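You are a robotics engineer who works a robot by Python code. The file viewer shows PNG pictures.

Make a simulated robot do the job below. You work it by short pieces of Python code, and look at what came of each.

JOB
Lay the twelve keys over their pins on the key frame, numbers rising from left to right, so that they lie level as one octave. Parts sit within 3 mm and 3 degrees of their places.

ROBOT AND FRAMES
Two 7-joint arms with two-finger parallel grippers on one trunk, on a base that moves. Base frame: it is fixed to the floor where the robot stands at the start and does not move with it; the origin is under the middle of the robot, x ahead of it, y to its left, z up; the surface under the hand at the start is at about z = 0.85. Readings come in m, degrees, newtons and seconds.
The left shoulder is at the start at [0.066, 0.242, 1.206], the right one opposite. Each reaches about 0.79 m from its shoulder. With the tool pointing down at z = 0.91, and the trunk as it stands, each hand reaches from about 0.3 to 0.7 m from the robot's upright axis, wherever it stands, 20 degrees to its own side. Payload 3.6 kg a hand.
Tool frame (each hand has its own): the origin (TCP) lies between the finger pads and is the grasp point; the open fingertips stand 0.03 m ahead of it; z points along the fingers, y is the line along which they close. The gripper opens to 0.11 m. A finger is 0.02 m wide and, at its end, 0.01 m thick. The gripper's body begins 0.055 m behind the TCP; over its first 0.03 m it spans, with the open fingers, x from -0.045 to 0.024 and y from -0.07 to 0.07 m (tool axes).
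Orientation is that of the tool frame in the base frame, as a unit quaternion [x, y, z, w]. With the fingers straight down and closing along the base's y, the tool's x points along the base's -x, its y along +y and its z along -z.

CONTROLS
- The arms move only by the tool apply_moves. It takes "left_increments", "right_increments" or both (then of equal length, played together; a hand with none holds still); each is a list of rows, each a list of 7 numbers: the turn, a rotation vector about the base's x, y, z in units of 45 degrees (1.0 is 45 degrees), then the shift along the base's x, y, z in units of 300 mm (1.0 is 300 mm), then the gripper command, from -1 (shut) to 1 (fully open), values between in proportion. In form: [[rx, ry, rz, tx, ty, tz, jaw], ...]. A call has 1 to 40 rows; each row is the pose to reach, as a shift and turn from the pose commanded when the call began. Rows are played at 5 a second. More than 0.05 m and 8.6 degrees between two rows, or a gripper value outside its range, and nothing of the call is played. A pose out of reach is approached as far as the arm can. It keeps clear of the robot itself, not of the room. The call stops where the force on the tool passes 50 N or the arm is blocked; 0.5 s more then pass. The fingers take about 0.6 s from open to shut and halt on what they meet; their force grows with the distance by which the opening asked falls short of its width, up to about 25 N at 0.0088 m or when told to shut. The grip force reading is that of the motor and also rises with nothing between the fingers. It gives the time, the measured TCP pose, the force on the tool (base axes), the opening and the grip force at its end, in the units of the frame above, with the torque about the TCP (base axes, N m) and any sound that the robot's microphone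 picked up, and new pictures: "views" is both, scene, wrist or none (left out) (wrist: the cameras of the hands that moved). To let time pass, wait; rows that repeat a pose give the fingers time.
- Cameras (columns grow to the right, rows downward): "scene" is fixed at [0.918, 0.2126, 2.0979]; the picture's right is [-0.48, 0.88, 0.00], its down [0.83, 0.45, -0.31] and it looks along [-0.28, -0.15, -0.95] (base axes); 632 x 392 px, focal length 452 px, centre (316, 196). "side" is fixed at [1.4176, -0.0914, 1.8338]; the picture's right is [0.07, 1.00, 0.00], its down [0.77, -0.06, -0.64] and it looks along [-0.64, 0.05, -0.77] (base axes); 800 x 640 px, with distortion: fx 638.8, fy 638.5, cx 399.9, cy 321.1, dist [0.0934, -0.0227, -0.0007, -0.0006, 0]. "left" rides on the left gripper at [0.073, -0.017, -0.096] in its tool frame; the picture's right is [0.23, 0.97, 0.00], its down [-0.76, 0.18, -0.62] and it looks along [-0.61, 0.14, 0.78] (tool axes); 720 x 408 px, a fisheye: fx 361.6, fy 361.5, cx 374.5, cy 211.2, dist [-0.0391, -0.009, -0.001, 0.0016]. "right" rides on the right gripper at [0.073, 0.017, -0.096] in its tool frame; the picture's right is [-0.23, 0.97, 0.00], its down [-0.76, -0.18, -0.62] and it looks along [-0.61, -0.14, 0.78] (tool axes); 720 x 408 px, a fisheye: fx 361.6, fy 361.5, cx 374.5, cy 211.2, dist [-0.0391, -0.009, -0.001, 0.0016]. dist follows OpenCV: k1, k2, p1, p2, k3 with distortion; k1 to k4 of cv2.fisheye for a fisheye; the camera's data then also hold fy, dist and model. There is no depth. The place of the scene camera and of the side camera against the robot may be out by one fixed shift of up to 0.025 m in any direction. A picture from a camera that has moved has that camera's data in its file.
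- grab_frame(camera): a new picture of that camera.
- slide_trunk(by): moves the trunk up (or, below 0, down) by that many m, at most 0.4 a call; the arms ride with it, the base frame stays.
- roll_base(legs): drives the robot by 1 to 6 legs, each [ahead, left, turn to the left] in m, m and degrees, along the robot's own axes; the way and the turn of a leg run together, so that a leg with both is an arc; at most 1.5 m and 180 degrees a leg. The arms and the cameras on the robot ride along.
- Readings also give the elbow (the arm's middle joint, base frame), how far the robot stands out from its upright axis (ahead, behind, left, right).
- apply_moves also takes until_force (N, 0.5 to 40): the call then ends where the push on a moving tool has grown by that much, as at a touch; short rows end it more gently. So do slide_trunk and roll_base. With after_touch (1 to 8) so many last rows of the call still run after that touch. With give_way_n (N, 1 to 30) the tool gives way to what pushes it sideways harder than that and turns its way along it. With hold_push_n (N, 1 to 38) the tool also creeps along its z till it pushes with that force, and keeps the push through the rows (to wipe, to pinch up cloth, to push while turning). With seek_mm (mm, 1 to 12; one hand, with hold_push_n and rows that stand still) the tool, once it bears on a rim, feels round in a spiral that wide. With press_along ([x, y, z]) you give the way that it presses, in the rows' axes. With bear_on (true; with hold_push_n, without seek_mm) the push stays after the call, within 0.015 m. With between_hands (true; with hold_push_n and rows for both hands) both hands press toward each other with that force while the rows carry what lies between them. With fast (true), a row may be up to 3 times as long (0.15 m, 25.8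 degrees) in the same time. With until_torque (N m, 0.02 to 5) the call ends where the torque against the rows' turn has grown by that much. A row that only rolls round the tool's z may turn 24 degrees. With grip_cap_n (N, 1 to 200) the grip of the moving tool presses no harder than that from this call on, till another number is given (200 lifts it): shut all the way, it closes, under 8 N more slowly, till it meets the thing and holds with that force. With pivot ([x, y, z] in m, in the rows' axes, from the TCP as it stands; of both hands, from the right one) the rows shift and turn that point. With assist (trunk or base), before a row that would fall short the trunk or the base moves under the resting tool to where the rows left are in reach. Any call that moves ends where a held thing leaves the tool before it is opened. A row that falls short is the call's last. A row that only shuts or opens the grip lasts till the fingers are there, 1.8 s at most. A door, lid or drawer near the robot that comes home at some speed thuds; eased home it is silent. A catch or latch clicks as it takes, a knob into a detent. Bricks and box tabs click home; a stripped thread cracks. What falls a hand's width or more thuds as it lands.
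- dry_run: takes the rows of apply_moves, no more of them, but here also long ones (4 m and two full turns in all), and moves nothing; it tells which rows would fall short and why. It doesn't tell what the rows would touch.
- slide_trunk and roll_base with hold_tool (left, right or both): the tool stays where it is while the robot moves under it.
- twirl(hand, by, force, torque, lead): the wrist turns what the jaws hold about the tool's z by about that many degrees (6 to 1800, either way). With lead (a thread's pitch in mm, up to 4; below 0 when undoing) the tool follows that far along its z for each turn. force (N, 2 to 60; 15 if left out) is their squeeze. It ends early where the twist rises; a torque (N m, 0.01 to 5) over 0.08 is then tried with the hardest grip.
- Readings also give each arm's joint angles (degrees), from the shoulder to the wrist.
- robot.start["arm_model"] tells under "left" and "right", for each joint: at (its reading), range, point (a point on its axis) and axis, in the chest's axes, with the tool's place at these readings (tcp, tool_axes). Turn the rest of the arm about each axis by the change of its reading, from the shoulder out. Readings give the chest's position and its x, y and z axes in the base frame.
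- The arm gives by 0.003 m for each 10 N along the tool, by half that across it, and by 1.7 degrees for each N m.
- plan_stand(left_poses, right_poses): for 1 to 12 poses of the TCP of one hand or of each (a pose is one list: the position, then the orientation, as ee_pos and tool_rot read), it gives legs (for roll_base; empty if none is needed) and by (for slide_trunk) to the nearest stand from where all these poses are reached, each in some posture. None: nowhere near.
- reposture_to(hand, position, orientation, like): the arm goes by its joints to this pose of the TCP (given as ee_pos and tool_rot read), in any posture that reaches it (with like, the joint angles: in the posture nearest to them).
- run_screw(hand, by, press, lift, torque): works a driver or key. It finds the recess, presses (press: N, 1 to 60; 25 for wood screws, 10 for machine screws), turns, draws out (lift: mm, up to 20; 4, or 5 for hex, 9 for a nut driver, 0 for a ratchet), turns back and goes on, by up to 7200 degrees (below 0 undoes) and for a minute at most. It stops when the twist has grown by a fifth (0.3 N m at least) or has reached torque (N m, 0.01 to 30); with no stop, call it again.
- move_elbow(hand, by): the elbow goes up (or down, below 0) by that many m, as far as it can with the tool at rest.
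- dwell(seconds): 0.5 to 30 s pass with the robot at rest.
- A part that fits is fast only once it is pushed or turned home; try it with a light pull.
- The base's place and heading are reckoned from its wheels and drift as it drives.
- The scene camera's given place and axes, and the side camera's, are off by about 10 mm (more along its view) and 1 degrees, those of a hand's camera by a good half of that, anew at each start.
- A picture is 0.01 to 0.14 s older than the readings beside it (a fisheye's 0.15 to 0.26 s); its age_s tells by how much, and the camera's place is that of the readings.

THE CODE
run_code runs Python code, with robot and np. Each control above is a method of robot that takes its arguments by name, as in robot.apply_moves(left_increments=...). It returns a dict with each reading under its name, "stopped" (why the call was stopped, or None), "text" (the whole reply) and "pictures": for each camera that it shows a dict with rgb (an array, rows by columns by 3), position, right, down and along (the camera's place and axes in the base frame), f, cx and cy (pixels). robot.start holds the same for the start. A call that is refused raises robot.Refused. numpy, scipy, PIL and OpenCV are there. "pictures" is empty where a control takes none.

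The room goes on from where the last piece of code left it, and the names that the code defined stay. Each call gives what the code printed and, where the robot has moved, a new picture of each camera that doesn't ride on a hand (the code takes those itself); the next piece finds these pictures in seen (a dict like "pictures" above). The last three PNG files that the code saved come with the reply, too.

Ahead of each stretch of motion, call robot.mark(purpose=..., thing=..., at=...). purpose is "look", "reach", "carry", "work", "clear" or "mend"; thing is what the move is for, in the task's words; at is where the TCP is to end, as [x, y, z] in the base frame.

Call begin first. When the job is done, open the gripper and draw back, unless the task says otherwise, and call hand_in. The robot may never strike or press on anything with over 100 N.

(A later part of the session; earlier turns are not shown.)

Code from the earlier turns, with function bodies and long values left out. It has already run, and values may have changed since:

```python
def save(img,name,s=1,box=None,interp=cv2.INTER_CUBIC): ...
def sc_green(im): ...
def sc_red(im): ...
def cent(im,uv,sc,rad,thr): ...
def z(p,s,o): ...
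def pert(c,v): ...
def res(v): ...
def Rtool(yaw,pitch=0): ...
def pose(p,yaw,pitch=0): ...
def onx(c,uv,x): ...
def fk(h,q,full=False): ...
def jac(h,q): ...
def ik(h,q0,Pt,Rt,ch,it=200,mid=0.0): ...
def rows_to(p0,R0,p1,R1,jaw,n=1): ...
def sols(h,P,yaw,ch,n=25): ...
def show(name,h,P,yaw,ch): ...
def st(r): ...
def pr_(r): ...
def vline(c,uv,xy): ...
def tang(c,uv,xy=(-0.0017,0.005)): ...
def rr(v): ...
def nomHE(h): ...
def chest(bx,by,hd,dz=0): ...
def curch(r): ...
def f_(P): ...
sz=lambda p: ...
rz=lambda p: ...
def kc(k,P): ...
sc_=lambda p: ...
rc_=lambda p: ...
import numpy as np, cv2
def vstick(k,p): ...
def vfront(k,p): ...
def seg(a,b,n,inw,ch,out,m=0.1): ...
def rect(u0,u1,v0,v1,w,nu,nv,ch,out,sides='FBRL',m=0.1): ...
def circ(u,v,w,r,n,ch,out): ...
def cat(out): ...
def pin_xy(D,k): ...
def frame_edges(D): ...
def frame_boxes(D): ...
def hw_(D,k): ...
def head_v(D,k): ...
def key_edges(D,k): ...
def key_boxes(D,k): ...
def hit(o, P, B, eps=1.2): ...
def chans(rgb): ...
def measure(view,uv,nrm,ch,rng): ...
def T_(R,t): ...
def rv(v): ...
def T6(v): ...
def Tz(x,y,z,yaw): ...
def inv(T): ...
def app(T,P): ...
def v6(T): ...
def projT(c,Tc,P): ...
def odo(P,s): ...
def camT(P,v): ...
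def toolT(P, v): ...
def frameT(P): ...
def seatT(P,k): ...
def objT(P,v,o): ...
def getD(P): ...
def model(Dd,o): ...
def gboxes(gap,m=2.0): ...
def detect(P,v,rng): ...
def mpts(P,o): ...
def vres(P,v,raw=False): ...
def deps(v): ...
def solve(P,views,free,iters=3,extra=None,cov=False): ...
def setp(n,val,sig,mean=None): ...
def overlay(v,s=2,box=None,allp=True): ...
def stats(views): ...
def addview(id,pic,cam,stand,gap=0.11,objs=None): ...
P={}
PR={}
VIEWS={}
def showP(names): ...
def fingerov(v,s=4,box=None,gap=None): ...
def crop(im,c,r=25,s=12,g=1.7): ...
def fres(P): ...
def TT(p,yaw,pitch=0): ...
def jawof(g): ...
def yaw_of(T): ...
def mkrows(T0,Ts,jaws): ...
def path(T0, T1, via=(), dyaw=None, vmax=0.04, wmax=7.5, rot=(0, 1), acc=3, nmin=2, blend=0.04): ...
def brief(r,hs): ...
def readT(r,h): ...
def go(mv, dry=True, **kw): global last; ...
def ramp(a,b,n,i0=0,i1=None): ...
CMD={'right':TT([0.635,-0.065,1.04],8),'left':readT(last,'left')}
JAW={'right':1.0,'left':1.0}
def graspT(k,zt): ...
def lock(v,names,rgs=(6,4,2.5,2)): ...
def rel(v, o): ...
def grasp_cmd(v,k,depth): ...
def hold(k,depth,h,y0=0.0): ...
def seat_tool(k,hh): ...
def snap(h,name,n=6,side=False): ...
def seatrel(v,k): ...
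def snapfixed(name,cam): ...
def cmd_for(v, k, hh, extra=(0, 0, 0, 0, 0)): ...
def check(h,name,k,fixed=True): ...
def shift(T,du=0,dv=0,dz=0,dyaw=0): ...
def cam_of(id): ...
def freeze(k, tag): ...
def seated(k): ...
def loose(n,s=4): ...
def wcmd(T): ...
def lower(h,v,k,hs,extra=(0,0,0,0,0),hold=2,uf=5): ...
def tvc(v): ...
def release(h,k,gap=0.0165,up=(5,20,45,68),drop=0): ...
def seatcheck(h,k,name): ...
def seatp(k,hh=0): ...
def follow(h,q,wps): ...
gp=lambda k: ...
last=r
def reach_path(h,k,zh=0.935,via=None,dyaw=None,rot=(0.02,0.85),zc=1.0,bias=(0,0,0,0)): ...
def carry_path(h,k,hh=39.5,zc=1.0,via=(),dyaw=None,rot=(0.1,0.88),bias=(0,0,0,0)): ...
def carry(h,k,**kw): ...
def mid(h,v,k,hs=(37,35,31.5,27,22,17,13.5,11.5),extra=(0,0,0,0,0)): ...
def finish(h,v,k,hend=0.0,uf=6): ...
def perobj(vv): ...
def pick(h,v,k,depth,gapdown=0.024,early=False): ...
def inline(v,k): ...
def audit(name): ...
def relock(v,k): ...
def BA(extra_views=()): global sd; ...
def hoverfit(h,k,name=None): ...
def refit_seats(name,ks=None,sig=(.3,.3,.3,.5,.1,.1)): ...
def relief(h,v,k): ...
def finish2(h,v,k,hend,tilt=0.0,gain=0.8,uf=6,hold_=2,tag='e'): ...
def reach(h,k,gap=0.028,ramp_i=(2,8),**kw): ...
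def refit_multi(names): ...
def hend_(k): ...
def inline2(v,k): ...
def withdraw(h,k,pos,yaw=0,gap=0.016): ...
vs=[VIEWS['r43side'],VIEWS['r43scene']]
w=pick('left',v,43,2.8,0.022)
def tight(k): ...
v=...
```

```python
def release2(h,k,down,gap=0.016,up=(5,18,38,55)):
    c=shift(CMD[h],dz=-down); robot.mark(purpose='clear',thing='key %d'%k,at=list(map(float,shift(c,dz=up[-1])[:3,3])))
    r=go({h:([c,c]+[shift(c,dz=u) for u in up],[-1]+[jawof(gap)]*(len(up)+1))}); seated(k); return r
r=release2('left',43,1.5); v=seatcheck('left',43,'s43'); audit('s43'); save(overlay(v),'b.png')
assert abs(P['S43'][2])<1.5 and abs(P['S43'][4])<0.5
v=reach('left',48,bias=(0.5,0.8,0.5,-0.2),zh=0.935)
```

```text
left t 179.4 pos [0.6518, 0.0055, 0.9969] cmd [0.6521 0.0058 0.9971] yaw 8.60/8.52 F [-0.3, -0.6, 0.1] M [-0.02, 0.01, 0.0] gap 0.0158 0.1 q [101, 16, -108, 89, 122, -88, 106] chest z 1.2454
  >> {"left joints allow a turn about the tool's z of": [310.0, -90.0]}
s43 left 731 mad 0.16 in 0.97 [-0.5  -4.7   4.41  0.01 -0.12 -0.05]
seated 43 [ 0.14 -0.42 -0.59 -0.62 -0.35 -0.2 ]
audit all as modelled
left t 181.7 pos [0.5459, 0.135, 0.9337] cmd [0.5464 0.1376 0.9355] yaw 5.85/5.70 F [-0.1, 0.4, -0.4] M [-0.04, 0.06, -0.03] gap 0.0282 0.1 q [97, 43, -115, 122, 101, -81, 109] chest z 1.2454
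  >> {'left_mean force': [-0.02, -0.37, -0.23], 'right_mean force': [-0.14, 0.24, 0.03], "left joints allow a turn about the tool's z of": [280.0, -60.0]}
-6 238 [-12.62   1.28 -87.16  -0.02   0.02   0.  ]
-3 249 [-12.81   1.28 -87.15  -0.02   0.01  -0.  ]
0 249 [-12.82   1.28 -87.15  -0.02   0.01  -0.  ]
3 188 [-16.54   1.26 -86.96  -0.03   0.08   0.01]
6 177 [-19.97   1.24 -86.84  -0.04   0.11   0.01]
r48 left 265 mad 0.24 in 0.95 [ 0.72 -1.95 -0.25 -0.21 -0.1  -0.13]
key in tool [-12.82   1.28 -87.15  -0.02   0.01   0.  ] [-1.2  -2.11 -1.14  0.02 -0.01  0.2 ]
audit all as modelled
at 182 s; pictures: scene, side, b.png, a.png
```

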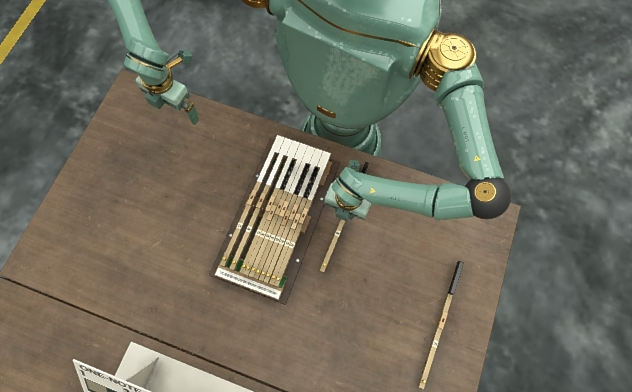

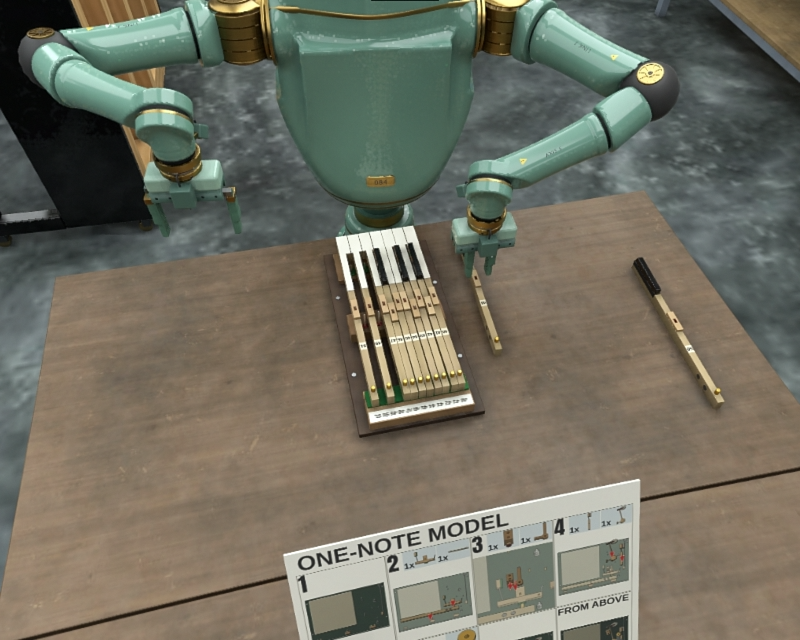

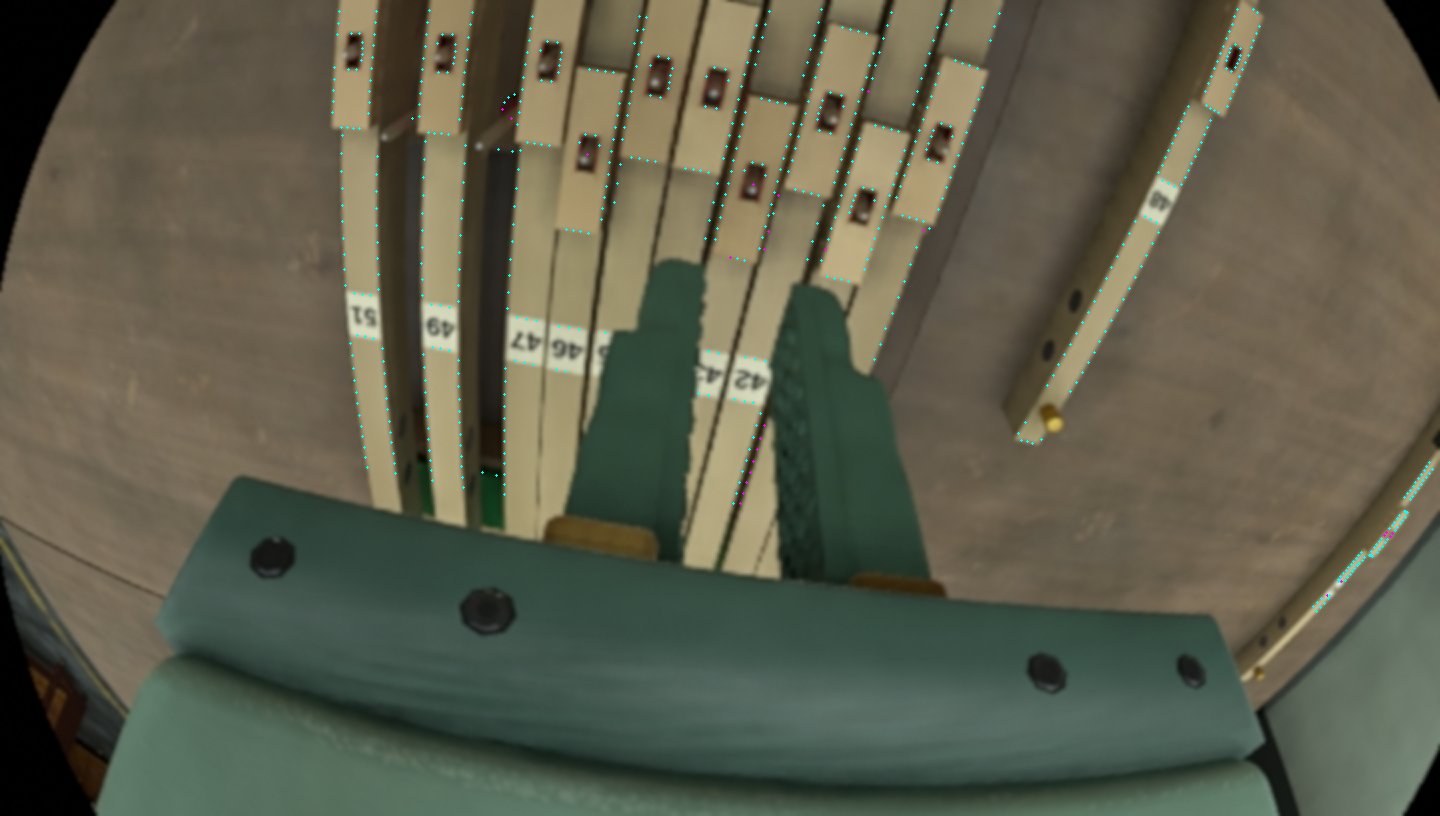

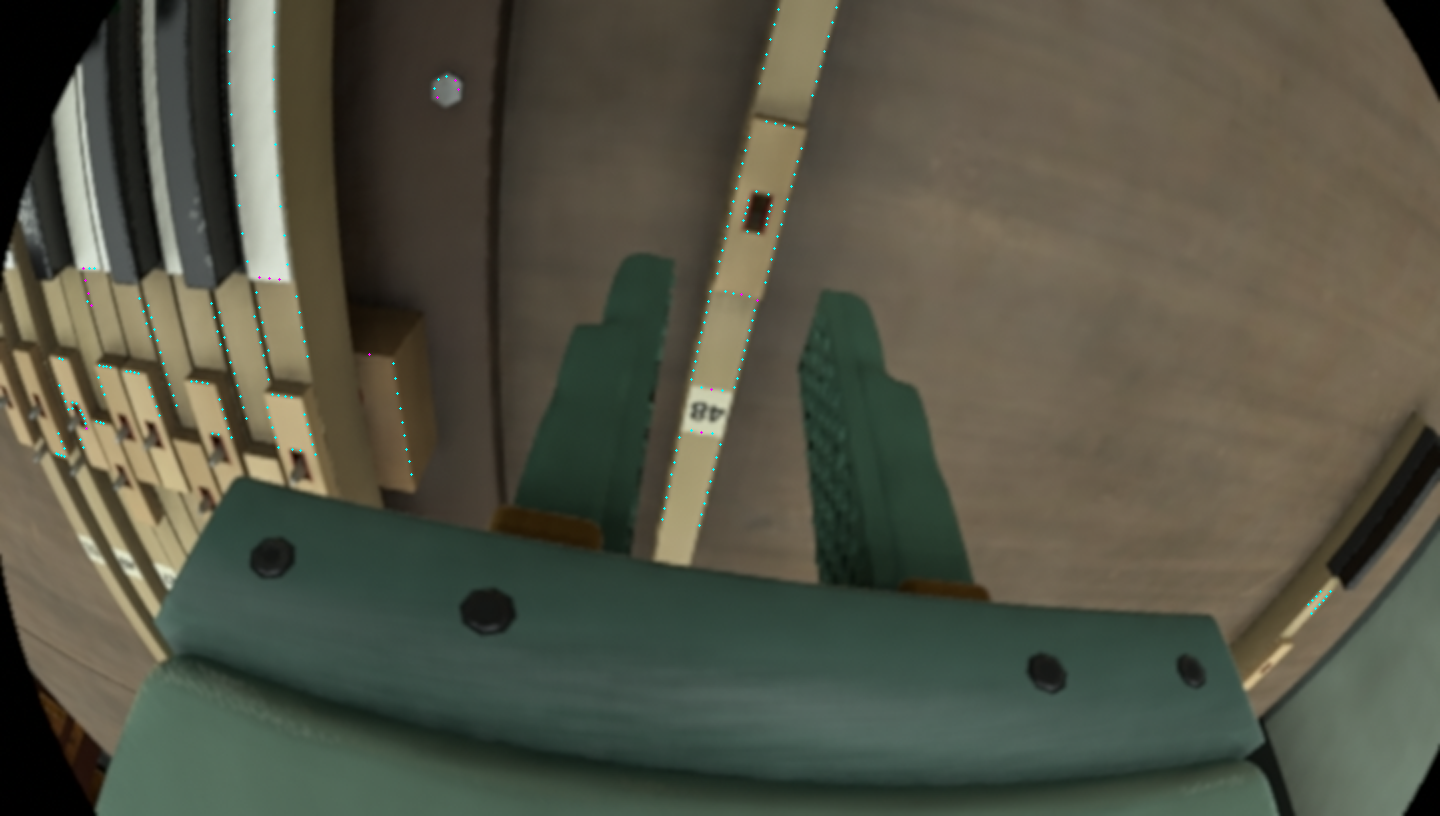

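```python
import inspect
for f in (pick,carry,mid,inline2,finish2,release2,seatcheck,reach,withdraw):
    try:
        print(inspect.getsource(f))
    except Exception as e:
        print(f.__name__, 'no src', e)
print(CMD['left'], JAW)
```

```text
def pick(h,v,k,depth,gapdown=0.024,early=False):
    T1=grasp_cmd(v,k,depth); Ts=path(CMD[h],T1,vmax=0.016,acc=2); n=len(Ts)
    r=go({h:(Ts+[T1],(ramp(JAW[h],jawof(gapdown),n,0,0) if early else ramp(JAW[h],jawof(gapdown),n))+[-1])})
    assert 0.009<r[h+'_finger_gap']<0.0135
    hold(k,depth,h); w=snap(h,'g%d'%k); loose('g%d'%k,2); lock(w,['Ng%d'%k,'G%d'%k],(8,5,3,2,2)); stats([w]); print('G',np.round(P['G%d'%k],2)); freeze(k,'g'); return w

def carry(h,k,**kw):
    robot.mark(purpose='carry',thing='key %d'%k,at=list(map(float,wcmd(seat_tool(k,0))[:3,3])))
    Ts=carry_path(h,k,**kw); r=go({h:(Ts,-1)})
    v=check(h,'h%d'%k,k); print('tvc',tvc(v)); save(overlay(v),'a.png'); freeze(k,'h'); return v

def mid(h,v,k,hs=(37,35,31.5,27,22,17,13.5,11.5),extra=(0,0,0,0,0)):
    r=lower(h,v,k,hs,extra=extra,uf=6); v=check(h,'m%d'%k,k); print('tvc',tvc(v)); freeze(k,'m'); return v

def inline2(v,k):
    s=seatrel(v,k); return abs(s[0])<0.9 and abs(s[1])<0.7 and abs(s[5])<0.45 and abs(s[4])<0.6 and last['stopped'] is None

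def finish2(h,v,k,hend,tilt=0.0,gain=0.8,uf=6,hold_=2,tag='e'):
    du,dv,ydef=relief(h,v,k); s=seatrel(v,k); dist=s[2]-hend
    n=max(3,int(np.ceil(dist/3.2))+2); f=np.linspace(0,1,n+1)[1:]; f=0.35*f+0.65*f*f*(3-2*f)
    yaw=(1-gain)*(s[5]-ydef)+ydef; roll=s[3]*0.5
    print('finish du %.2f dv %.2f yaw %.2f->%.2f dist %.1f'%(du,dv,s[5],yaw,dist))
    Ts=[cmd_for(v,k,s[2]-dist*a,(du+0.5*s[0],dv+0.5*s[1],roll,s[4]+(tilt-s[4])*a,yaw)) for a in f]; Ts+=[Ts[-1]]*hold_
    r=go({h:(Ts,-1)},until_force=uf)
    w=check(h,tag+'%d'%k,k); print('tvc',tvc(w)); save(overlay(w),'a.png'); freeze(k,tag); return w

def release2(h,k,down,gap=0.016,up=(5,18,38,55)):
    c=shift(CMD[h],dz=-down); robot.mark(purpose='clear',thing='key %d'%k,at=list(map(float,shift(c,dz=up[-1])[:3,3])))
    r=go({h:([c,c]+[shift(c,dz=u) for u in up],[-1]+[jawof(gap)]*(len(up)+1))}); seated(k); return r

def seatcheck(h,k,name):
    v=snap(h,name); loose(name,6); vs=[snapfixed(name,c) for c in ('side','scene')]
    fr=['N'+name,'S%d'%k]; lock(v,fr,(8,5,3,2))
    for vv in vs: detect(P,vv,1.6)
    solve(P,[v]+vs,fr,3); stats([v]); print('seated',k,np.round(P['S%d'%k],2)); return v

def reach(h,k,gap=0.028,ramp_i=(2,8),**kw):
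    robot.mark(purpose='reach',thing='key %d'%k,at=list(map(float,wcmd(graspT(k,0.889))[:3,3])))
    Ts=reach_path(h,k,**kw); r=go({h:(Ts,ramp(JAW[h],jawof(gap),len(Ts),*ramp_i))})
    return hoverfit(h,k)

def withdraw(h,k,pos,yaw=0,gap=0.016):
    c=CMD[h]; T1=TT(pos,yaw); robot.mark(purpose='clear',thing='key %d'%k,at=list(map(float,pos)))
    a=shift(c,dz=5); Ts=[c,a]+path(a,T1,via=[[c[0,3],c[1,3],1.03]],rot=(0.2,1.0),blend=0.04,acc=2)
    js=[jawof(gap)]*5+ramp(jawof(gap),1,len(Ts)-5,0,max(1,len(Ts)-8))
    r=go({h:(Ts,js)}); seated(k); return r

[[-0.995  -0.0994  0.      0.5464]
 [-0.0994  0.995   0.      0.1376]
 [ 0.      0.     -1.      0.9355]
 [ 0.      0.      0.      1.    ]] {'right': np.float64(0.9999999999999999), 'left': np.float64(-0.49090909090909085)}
at 182 s; pictures: none, as the robot has not moved
```

```python
audit('pre48')
w=pick('left',v,48,2.8,0.022)
save(overlay(w),'a.png')
print(last['left_finger_gap'], last['stopped'])
```

```text
Traceback (most recent call last):
  File "code82", line 1, in <module>
    audit('pre48')
    ~~~~~^^^^^^^^^
  File "code57", line 5, in audit
    vv=VIEWS[name+c]; detect(P,vv,2.0); po=perobj(vv)
       ~~~~~^^^^^^^^
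KeyError: 'pre48side'
at 182 s; pictures: none, as the robot has not moved
```

```python
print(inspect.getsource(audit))
print(v.get('name') if isinstance(v,dict) else type(v), v is VIEWS['r48'])
audit('r48')
w=pick('left',v,48,2.8,0.022)
save(overlay(w),'a.png')
print(last['left_finger_gap'], last['stopped'])
```

```text
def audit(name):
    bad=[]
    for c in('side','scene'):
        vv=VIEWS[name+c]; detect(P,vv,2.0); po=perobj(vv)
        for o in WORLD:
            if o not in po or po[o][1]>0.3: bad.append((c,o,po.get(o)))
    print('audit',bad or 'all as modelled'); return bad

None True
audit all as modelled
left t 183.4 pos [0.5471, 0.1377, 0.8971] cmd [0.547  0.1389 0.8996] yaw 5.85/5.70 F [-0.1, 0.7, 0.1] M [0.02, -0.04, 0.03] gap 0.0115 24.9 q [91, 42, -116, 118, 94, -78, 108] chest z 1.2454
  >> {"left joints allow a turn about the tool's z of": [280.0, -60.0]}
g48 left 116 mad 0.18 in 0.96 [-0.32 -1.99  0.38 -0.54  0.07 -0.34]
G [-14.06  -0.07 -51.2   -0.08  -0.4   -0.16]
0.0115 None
at 183 s; pictures: scene, side, a.png
```

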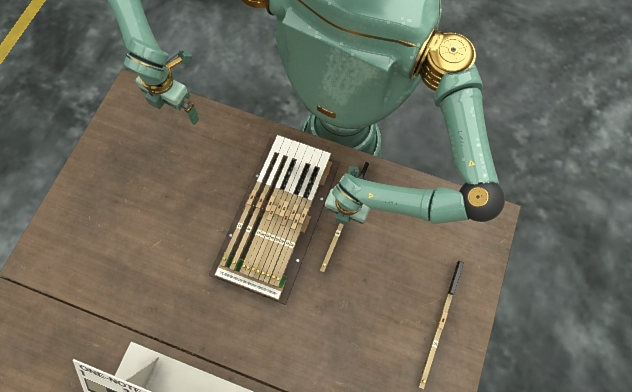

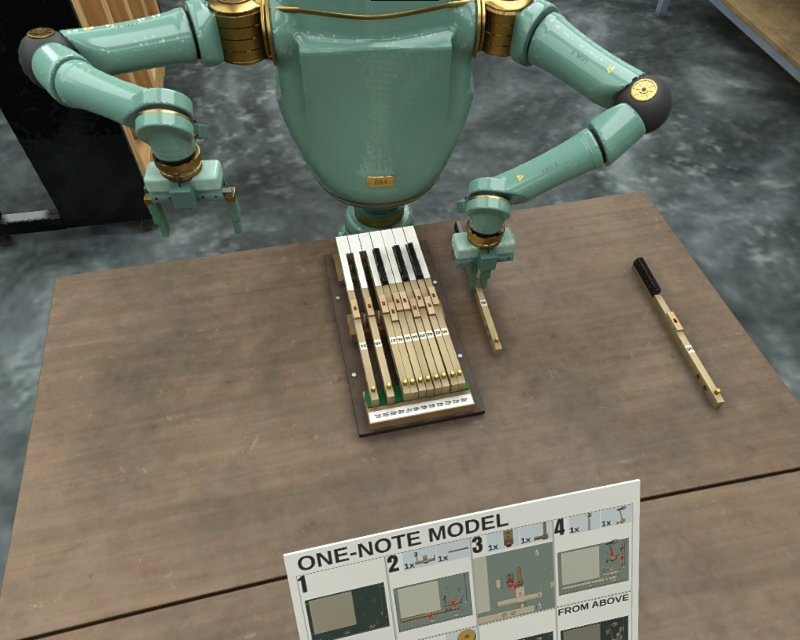

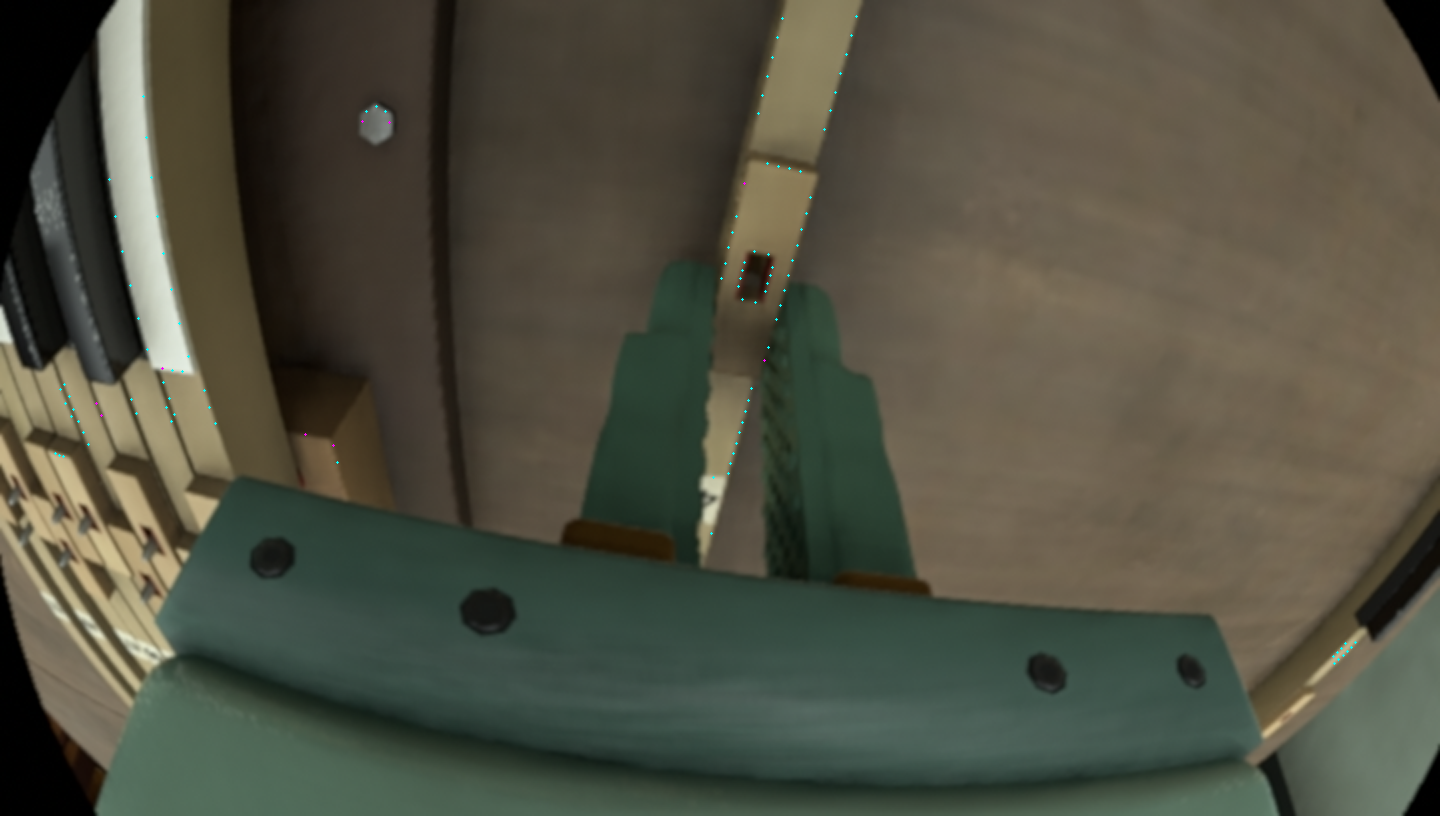

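```python
for k in (41,43,46,48):
    print(k,np.round(P['G%d'%k],2), hend_(k))
```

```text
41 [-12.93  -0.06 -51.94  -0.12  -0.17   0.03] 3.264211439511115
43 [-14.36  -0.12 -49.41  -0.05  -0.41  -0.15] 5.785239001913951
46 [-12.47   0.11 -53.06   0.04  -0.21   0.04] 2.142495940366004
48 [-14.06  -0.07 -51.2   -0.08  -0.4   -0.16] 4.000509464281173
at 183 s; pictures: none, as the robot has not moved
```

```python
v=carry('left',48,zc=1.014,bias=(0.6,1.1,1.3,0)); refit_multi(['h48']); print(seatrel(v,48),tvc(v)); audit('h48')
save(overlay(v),'a.png')
```

```text
left t 186.5 pos [0.6605, -0.0628, 0.9792] cmd [ 0.6615 -0.0621  0.9795] yaw 8.60/8.57 F [1.4, 0.5, -0.3] M [0.01, 0.01, -0.04] gap 0.0115 25.6 q [98, 3, -108, 76, 123, -88, 105] chest z 1.2454
  >> {'left_mean force': [-0.28, -0.59, -0.56], 'right_mean force': [-0.31, -0.14, -0.04], "left joints allow a turn about the tool's z of": [290.0, -90.0]}
h48 left 624 mad 0.27 in 0.94 [-0.59 -0.79  0.17  0.03  0.07 -0.07]
G [-14.35  -0.01 -51.14   0.02   0.09  -0.02] key vs seat [-0.71 -0.37 40.72  0.12  0.52  0.32]
tvc [-0.99 -1.49 -0.15  0.02  0.03  0.18]
h48 left 654 mad 0.16 in 0.95 [-0.62 -0.8   0.01  0.04  0.09 -0.09]
40 [-0.43 -0.26 -0.52  0.12  0.05 -0.02]
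41 [-0.44  0.11 -0.51 -0.08 -0.12  0.12]
42 [-0.32 -0.23 -0.59  0.17 -0.07 -0.09]
43 [-0.21 -0.04 -0.46  0.02 -0.07  0.03]
44 [-0.02  0.1  -0.62  0.33 -0.04 -0.08]
45 [-0.37  0.09 -0.5  -0.14 -0.06  0.01]
46 [-0.07 -0.3  -0.35  0.22  0.14 -0.16]
47 [-0.26  0.23 -0.77 -0.08 -0.1   0.14]
49 [ 0.02 -0.31 -0.55 -0.04 -0.1  -0.11]
51 [ 0.33 -0.31 -0.63  0.05 -0.06 -0.14]
[-0.8571 -0.3893 40.8349  0.1181  0.5289  0.353 ] [-1.13 -1.5  -0.04  0.02  0.04  0.22]
audit [('scene', 48, (87, 0.38))]
at 187 s; pictures: scene, side, a.png
```

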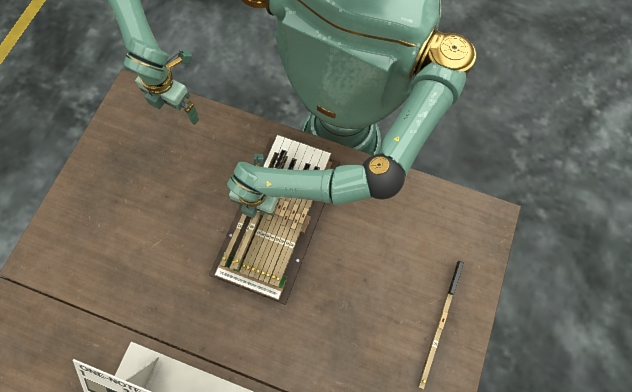

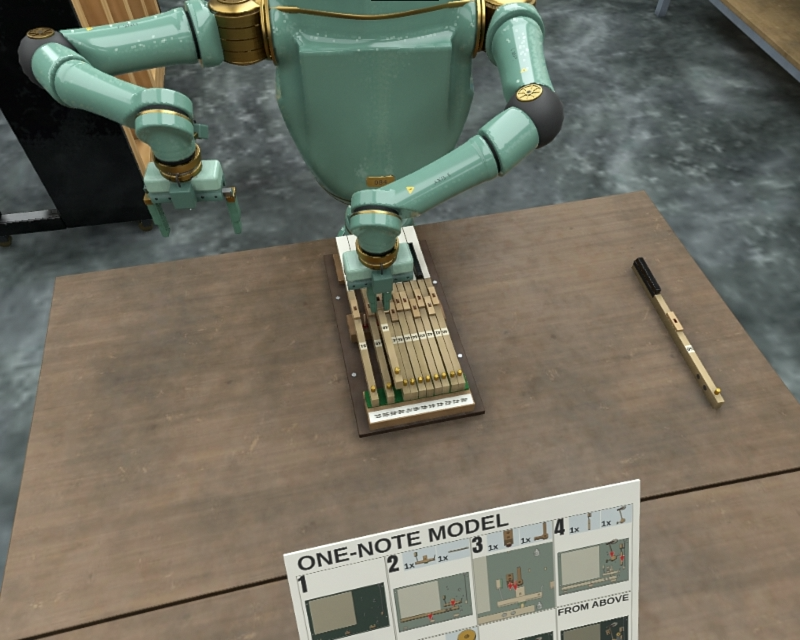

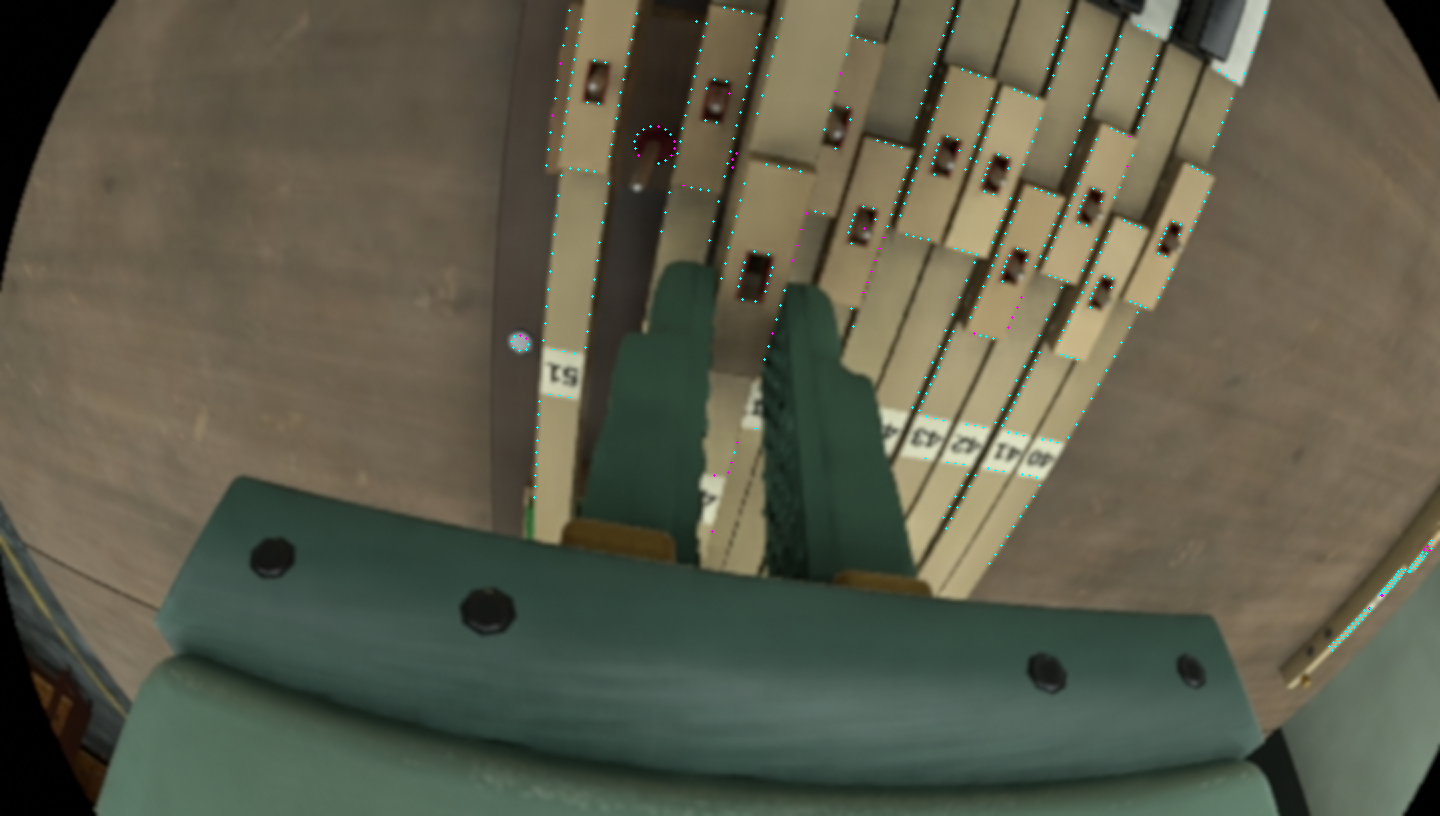

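```python
tight(48)
v=mid('left',v,48,hs=(38.5,36,33,30.5,29.5),extra=(-0.2,-0.2,0,0.1,0))
print(inline2(v,48), seatrel(v,48)); save(overlay(v),'a.png')
```

```text
left t 188.1 pos [0.6608, -0.0629, 0.9717] cmd [ 0.6618 -0.0618  0.9683] yaw 8.26/8.22 F [2.9, -1.8, 4.1] M [-0.07, -0.05, 0.04] gap 0.0115 25.0 q [97, 3, -108, 76, 121, -87, 104] chest z 1.2454
  >> {'left_mean force': [1.28, -1.37, 2.77], 'right_mean force': [-0.03, -0.16, 0.27], "left joints allow a turn about the tool's z of": [290.0, -90.0]}
m48 left 662 mad 0.17 in 0.96 [ 0.91 -1.07  0.24  0.12 -0.03 -0.21]
G [-14.23  -0.06 -51.46  -0.05   0.09  -0.11] key vs seat [-0.49  0.43 30.79 -0.42 -0.01 -0.17]
tvc [-1.63 -0.55  1.6  -0.33 -0.07  0.14]
True [-0.4867  0.4321 30.7923 -0.4185 -0.0106 -0.1743]
at 188 s; pictures: scene, side, a.png
```

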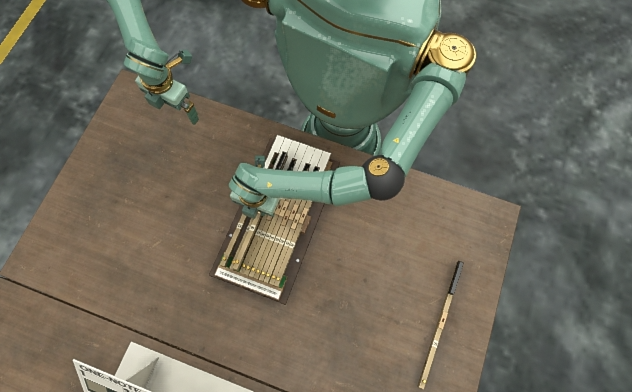

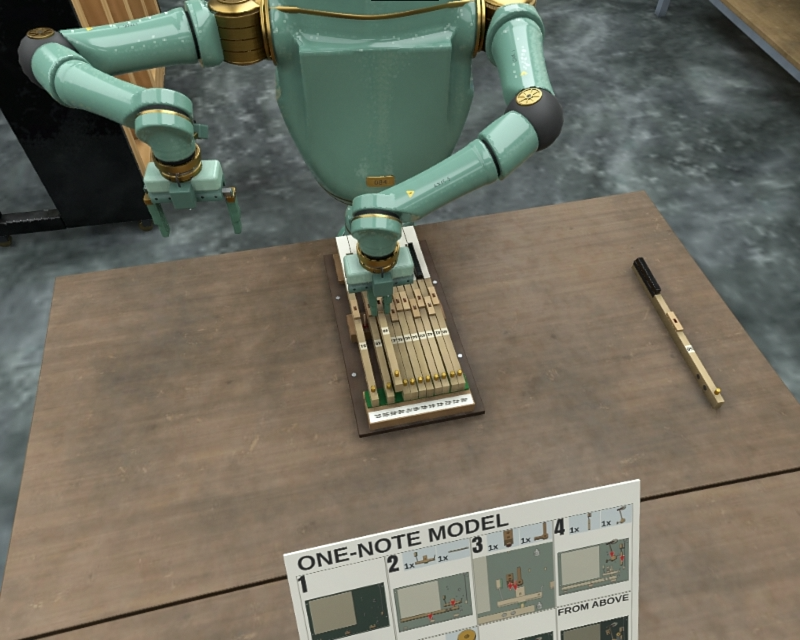

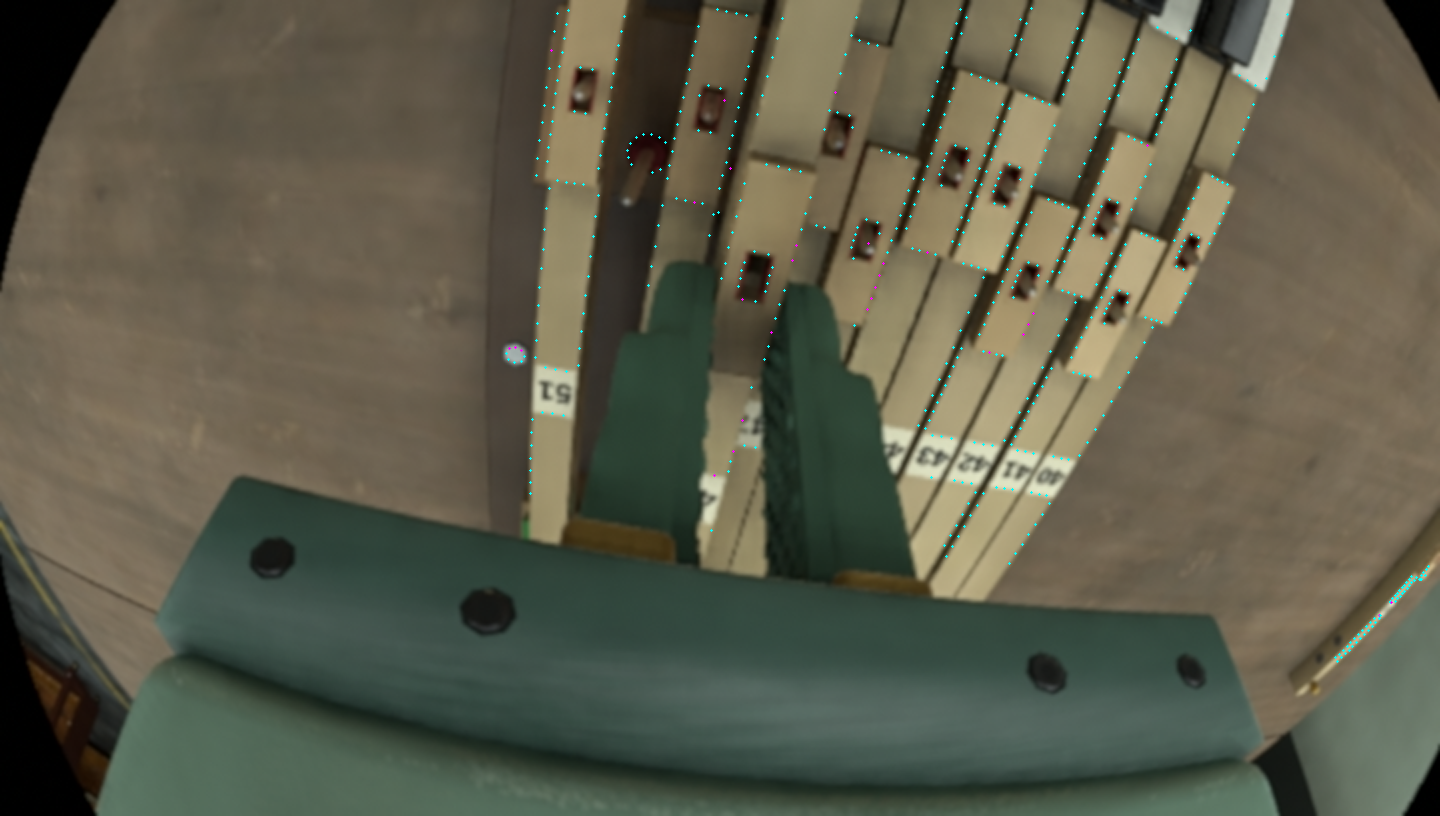

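```python
print(list(v.keys()))
for n,vv in VIEWS.items():
    if n[0] in 'mef' and n[1:].isdigit():
        k=int(n[1:])
        try:
            print(n, vv.get('F'), np.round(tvc(vv),2))
        except Exception as e: print(n,e)
```

```text
['id', 'pic', 'cam', 'stand', 'gap', 'objs', 'T', 'cmd', 'rd', 'mask', 'meas', '_ch']
m47 None [ 1.16 -1.16  0.12  0.03 -0.51 -0.05]
e47 None [ 0.21 -0.64  1.68 -0.27 -0.1   0.25]
m51 None [-1.42 -1.61 -1.24 -0.06  0.11  0.22]
e51 None [-1.47 -0.78 -0.98  0.13  0.01  0.01]
m42 None [-0.04 -0.91 -1.52  0.03  0.03 -0.08]
e42 None [-1.52 -1.3  -0.58 -0.   -0.08 -0.04]
m40 None [ 0.28 -0.68 -1.   -0.07 -0.04  0.23]
e40 None [-0.4  -0.61 -1.26  0.04  0.07  0.13]
m44 None [-0.37 -0.61 -2.95 -0.05 -0.43  0.13]
e44 None [ 0.44 -1.01 -2.54 -0.02  0.04 -0.04]
m49 None [ 0.39 -0.72 -1.47 -0.2  -0.04  0.13]
e49 None [ 0.27 -0.83 -2.56 -0.2  -0.19  0.21]
m41 None [ 0.13 -0.35 -1.34 -0.14  0.04  0.15]
e41 None [-0.39 -0.59 -1.79 -0.27 -0.03  0.2 ]
m46 None [-0.55 -0.7  -1.53  0.13 -0.07 -0.2 ]
e46 None [-0.1  -0.96 -1.79  0.09 -0.22 -0.2 ]
m43 None [-1.15 -1.27 -0.48 -0.02 -0.08 -0.13]
e43 None [-0.72 -1.18  0.21  0.05  0.22  0.28]
m48 None [-1.63 -0.55  1.6  -0.33 -0.07  0.14]
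at 188 s; pictures: none, as the robot has not moved
```

```python
for n,vv in VIEWS.items():
    if n[0] in 'hmef' and n[1:].isdigit():
        k=int(n[1:]); h=vv['cam']; rd=vv['rd']
        try:
            print(n, h, rd.get(h+'_mean force'), rd[h+'_force'], rd.get(h+'_torque'), np.round(tvc(vv),2), np.round(seatrel(vv,k),2))
        except Exception as e: print(n,e)
print(last['text'][:1500])
```

```text
h47 right [0.24, 0.46, -0.96] [0.7, 0.2, -0.5] None [ 2.25 -0.88  0.33 -0.03 -0.1   0.08] [ 2.52 -1.26 39.95  0.1  -0.19  0.39]
m47 right [3.31, 0.49, 0.53] [2.8, -0.7, -0.8] None [ 1.16 -1.16  0.12  0.03 -0.51 -0.05] [-0.44 -0.38 11.28 -0.07 -0.28 -0.14]
e47 right None [-0.7, -2.4, -1.3] None [ 0.21 -0.64  1.68 -0.27 -0.1   0.25] [-0.37 -0.05  1.92 -0.37  0.14  0.21]
h51 left [0.15, 0.07, -1.26] [-0.2, -0.4, -0.2] None [-0.82 -1.75 -1.3  -0.22  0.07 -0.05] [-1.46 -0.05 38.06 -0.27  0.11 -0.53]
m51 left [0.52, -2.57, -0.25] [0.8, -1.8, -0.2] None [-1.42 -1.61 -1.24 -0.06  0.11  0.22] [-0.42  0.16 11.93  0.16  0.19  0.07]
e51 left [-1.63, -0.81, -0.4] [-0.8, -0.1, -0.5] None [-1.47 -0.78 -0.98  0.13  0.01  0.01] [-0.46  0.03  0.11  0.35  0.14 -0.19]
h42 left [-0.11, 0.13, -1.13] [0.2, 0.2, -0.8] None [ 0.74 -0.17 -1.31  0.07  0.04  0.28] [ 0.93 -0.17 38.19 -0.1   0.17  0.16]
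m42 left [2.25, 0.29, -0.3] [2.3, -1.6, -1.8] None [-0.04 -0.91 -1.52  0.03  0.03 -0.08] [-0.45 -0.28 10.55  0.06 -0.15 -0.35]
e42 left [-0.1, 1.65, -0.33] [-0.7, 2.2, 0.0] None [-1.52 -1.3  -0.58 -0.   -0.08 -0.04] [-0.77 -0.5   0.89  0.05 -0.15 -0.19]
h40 left [-0.19, 0.03, -0.86] [1.3, 0.6, -1.1] None [ 2.07 -1.15 -1.15 -0.01  0.15 -0.32] [ 1.73 -0.88 38.76 -0.15  0.33 -0.07]
m40 left [2.75, -0.36, 0.48] [2.9, -1.3, -0.4] None [ 0.28 -0.68 -1.   -0.07 -0.04  0.23] [-0.46  0.2  10.83  0.04 -0.34  0.05]
e40 left [0.17, -0.74, -0.76] [1.1, -0.7, -2.1] None [-0.4  -0.61 -1.26  0.04  0.07  0.13] [-0.31  0.21 -0.14  0.13 -0.24  0.03]
h44 right [0.03, 0.17, -0.58] [0.2, -0.4, -0.2] None [ 0.57 -1.3  -2.09  0.21 -0.12 -0.25] [ 1.34  0.38 37.96  0.26 -0.2  -0.12]
m44 right [0.17, -0.34, -0.65] [0.0, 0.4, -1.0] None [-0.37 -0.61 -2.95 -0.05 -0.43  0.13] [ 0.    0.2  27.49 -0.25 -0.34  0.39]
e44 right [-0.29, 0.15, -1.0] [-1.1, -1.2, -1.5] None [ 0.44 -1.01 -2.54 -0.02  0.04 -0.04] [ 0.45 -0.09  8.19 -0.07 -0.79 -0.1 ]
h49 right [0.09, 0.17, -0.89] [-0.1, 0.1, -1.1] None [-0.14 -0.73 -2.9  -0.14 -0.11  0.02] [-0.21  0.41 38.11 -0.09 -0.01  0.07]
m49 right [-0.66, 0.0, -1.16] [-1.1, 0.7, -1.6] None [ 0.39 -0.72 -1.47 -0.2  -0.04  0.13] [ 0.5  -0.12 29.83 -0.01 -0.02  0.13]
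e49 right [-0.34, 0.69, -0.07] [-0.6, -0.4, 0.2] None [ 0.27 -0.83 -2.56 -0.2  -0.19  0.21] [ 0.07 -0.21 -0.66 -0.01 -0.13  0.09]
h41 right [0.18, -0.05, -1.04] [0.5, 0.4, 0.3] None [ 1.36 -0.14 -1.94  0.1   0.06  0.08] [ 1.39  0.98 39.53  0.19  0.1   0.09]
m41 right [0.37, 0.89, -0.6] [0.0, -0.2, -1.0] None [ 0.13 -0.35 -1.34 -0.14  0.04  0.15] [-0.48 -0.18 29.34 -0.27 -0.01  0.06]
e41 right [1.11, 0.86, 0.06] [0.9, 0.5, 0.4] None [-0.39 -0.59 -1.79 -0.27 -0.03  0.2 ] [-0.63 -0.29  2.8  -0.27 -0.26  0.04]
h46 right [-0.16, -0.38, -0.92] [-0.9, 0.4, -1.0] None [-0.45 -0.22 -1.58 -0.11  0.02 -0.13] [-0.31  0.12 39.58 -0.07  0.11 -0.08]
m46 right [-1.78, 0.63, -0.07] [-2.7, 1.3, 1.0] None [-0.55 -0.7  -1.53  0.13 -0.07 -0.2 ] [ 0.28 -0.05 28.76  0.27 -0.21 -0.05]
e46 right [-0.74, -0.38, -0.51] [0.2, -0.4, -0.2] None [-0.1  -0.96 -1.79  0.09 -0.22 -0.2 ] [ 0.22  0.02  2.15  0.18 -0.31  0.12]
h43 left [0.1, 0.19, -0.99] [0.0, -0.6, -1.0] None [-1.96 -1.98  0.49 -0.09  0.08 -0.03] [-1.89 -1.22 41.23 -0.03  0.41 -0.1 ]
m43 left [-0.32, -0.46, -0.49] [1.1, -0.4, -1.4] None [-1.15 -1.27 -0.48 -0.02 -0.08 -0.13] [ 0.29  0.26 28.43  0.03 -0.08 -0.12]
e43 left [-0.47, -0.36, -0.33] [-0.1, 0.3, -0.9] None [-0.72 -1.18  0.21  0.05  0.22  0.28] [ 0.29  0.09  6.84  0.1  -0.11  0.23]
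h48 left [-0.28, -0.59, -0.56] [1.4, 0.5, -0.3] None [-1.13 -1.5  -0.04  0.02  0.04  0.22] [-0.86 -0.39 40.83  0.12  0.53  0.35]
m48 left [1.28, -1.37, 2.77] [2.9, -1.8, 4.1] None [-1.63 -0.55  1.6  -0.33 -0.07  0.14] [-0.49  0.43 30.79 -0.42 -0.01 -0.17]
time: 188.1
left_ee_pos: [0.6608, -0.0629, 0.9717]
left_tool_rot: [-0.072, 0.997, 0.0, 0.001]
left_force: [2.9, -1.8, 4.1]
left_mean force: [1.28, -1.37, 2.77]
left_ft_torque: [-0.07, -0.05, 0.04]
left_finger_gap: 0.0115
left_grasp_force: 25.0
left_joint angles: [96.9, 3.4, -107.8, 75.9, 120.8, -86.7, 104.5]
left_elbow: [0.5384, 0.1893, 1.2411]
right_ee_pos: [0.5598, -0.3618, 1.0877]
right_tool_rot: [-0.002, 1.0, 0.0, -0.002]
right_force: [0.5, 0.4, -0.2]
right_mean force: [-0.03, -0.16, 0.27]
right_ft_torque: [-0.02, 0.01, -0.02]
right_finger_gap: 0.1099
right_grasp_force: 0.0
right_joint angles: [102.2, 71.4, -90.6, 123.3, 132.9, -114.5, 90.3]
right_elbow: [0.3623, -0.5711, 1.2605]
left joints allow a turn about the tool's z of: [290.0, -90.0]
trunk travel left (down, up): [-0.36, 0.403]
robot x, y, heading: [0.1736, -0.0449, 0.9]
stands out: [0.538, 0.295, 0.305, 0.594]
chest position: [0.2113, -0.0462, 1.2454]
chest axes: [[0.9949, 0.01, -0.1002], [-0.01, 1.0, 0.0003], [0.1002, 0.0007, 0.995]]
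at 188 s; pictures: none, as the robot has not moved
```

```python
v=finish2('left',v,48,hend_(48)+2.0,-0.3)
print(last['stopped'], seatrel(v,48))
```

```text
finish du 0.27 dv -0.63 yaw -0.17->-0.01 dist 25.1
left t 190.7 pos [0.6607, -0.0635, 0.9428] cmd [ 0.6621 -0.0628  0.9433] yaw 8.15/8.39 F [-1.0, 0.3, -1.6] M [0.02, 0.05, -0.02] gap 0.0115 24.8 q [94, 2, -109, 73, 118, -85, 103] chest z 1.2454
  >> {'left_mean force': [-0.65, 1.07, -1.15], 'right_mean force': [-0.22, -0.28, -0.22], "left joints allow a turn about the tool's z of": [280.0, -90.0]}
e48 left 687 mad 0.21 in 0.98 [-0.75 -0.65  0.22  0.2   0.15 -0.07]
G [-14.22  -0.06 -51.07  -0.03  -0.15  -0.18] key vs seat [ 0.41 -0.24  3.8   0.29 -0.38 -0.23]
tvc [-1.12 -0.82 -0.76  0.15  0.09 -0.02]
None [ 0.4068 -0.2375  3.7985  0.2906 -0.3836 -0.2274]
at 191 s; pictures: scene, side, a.png
```

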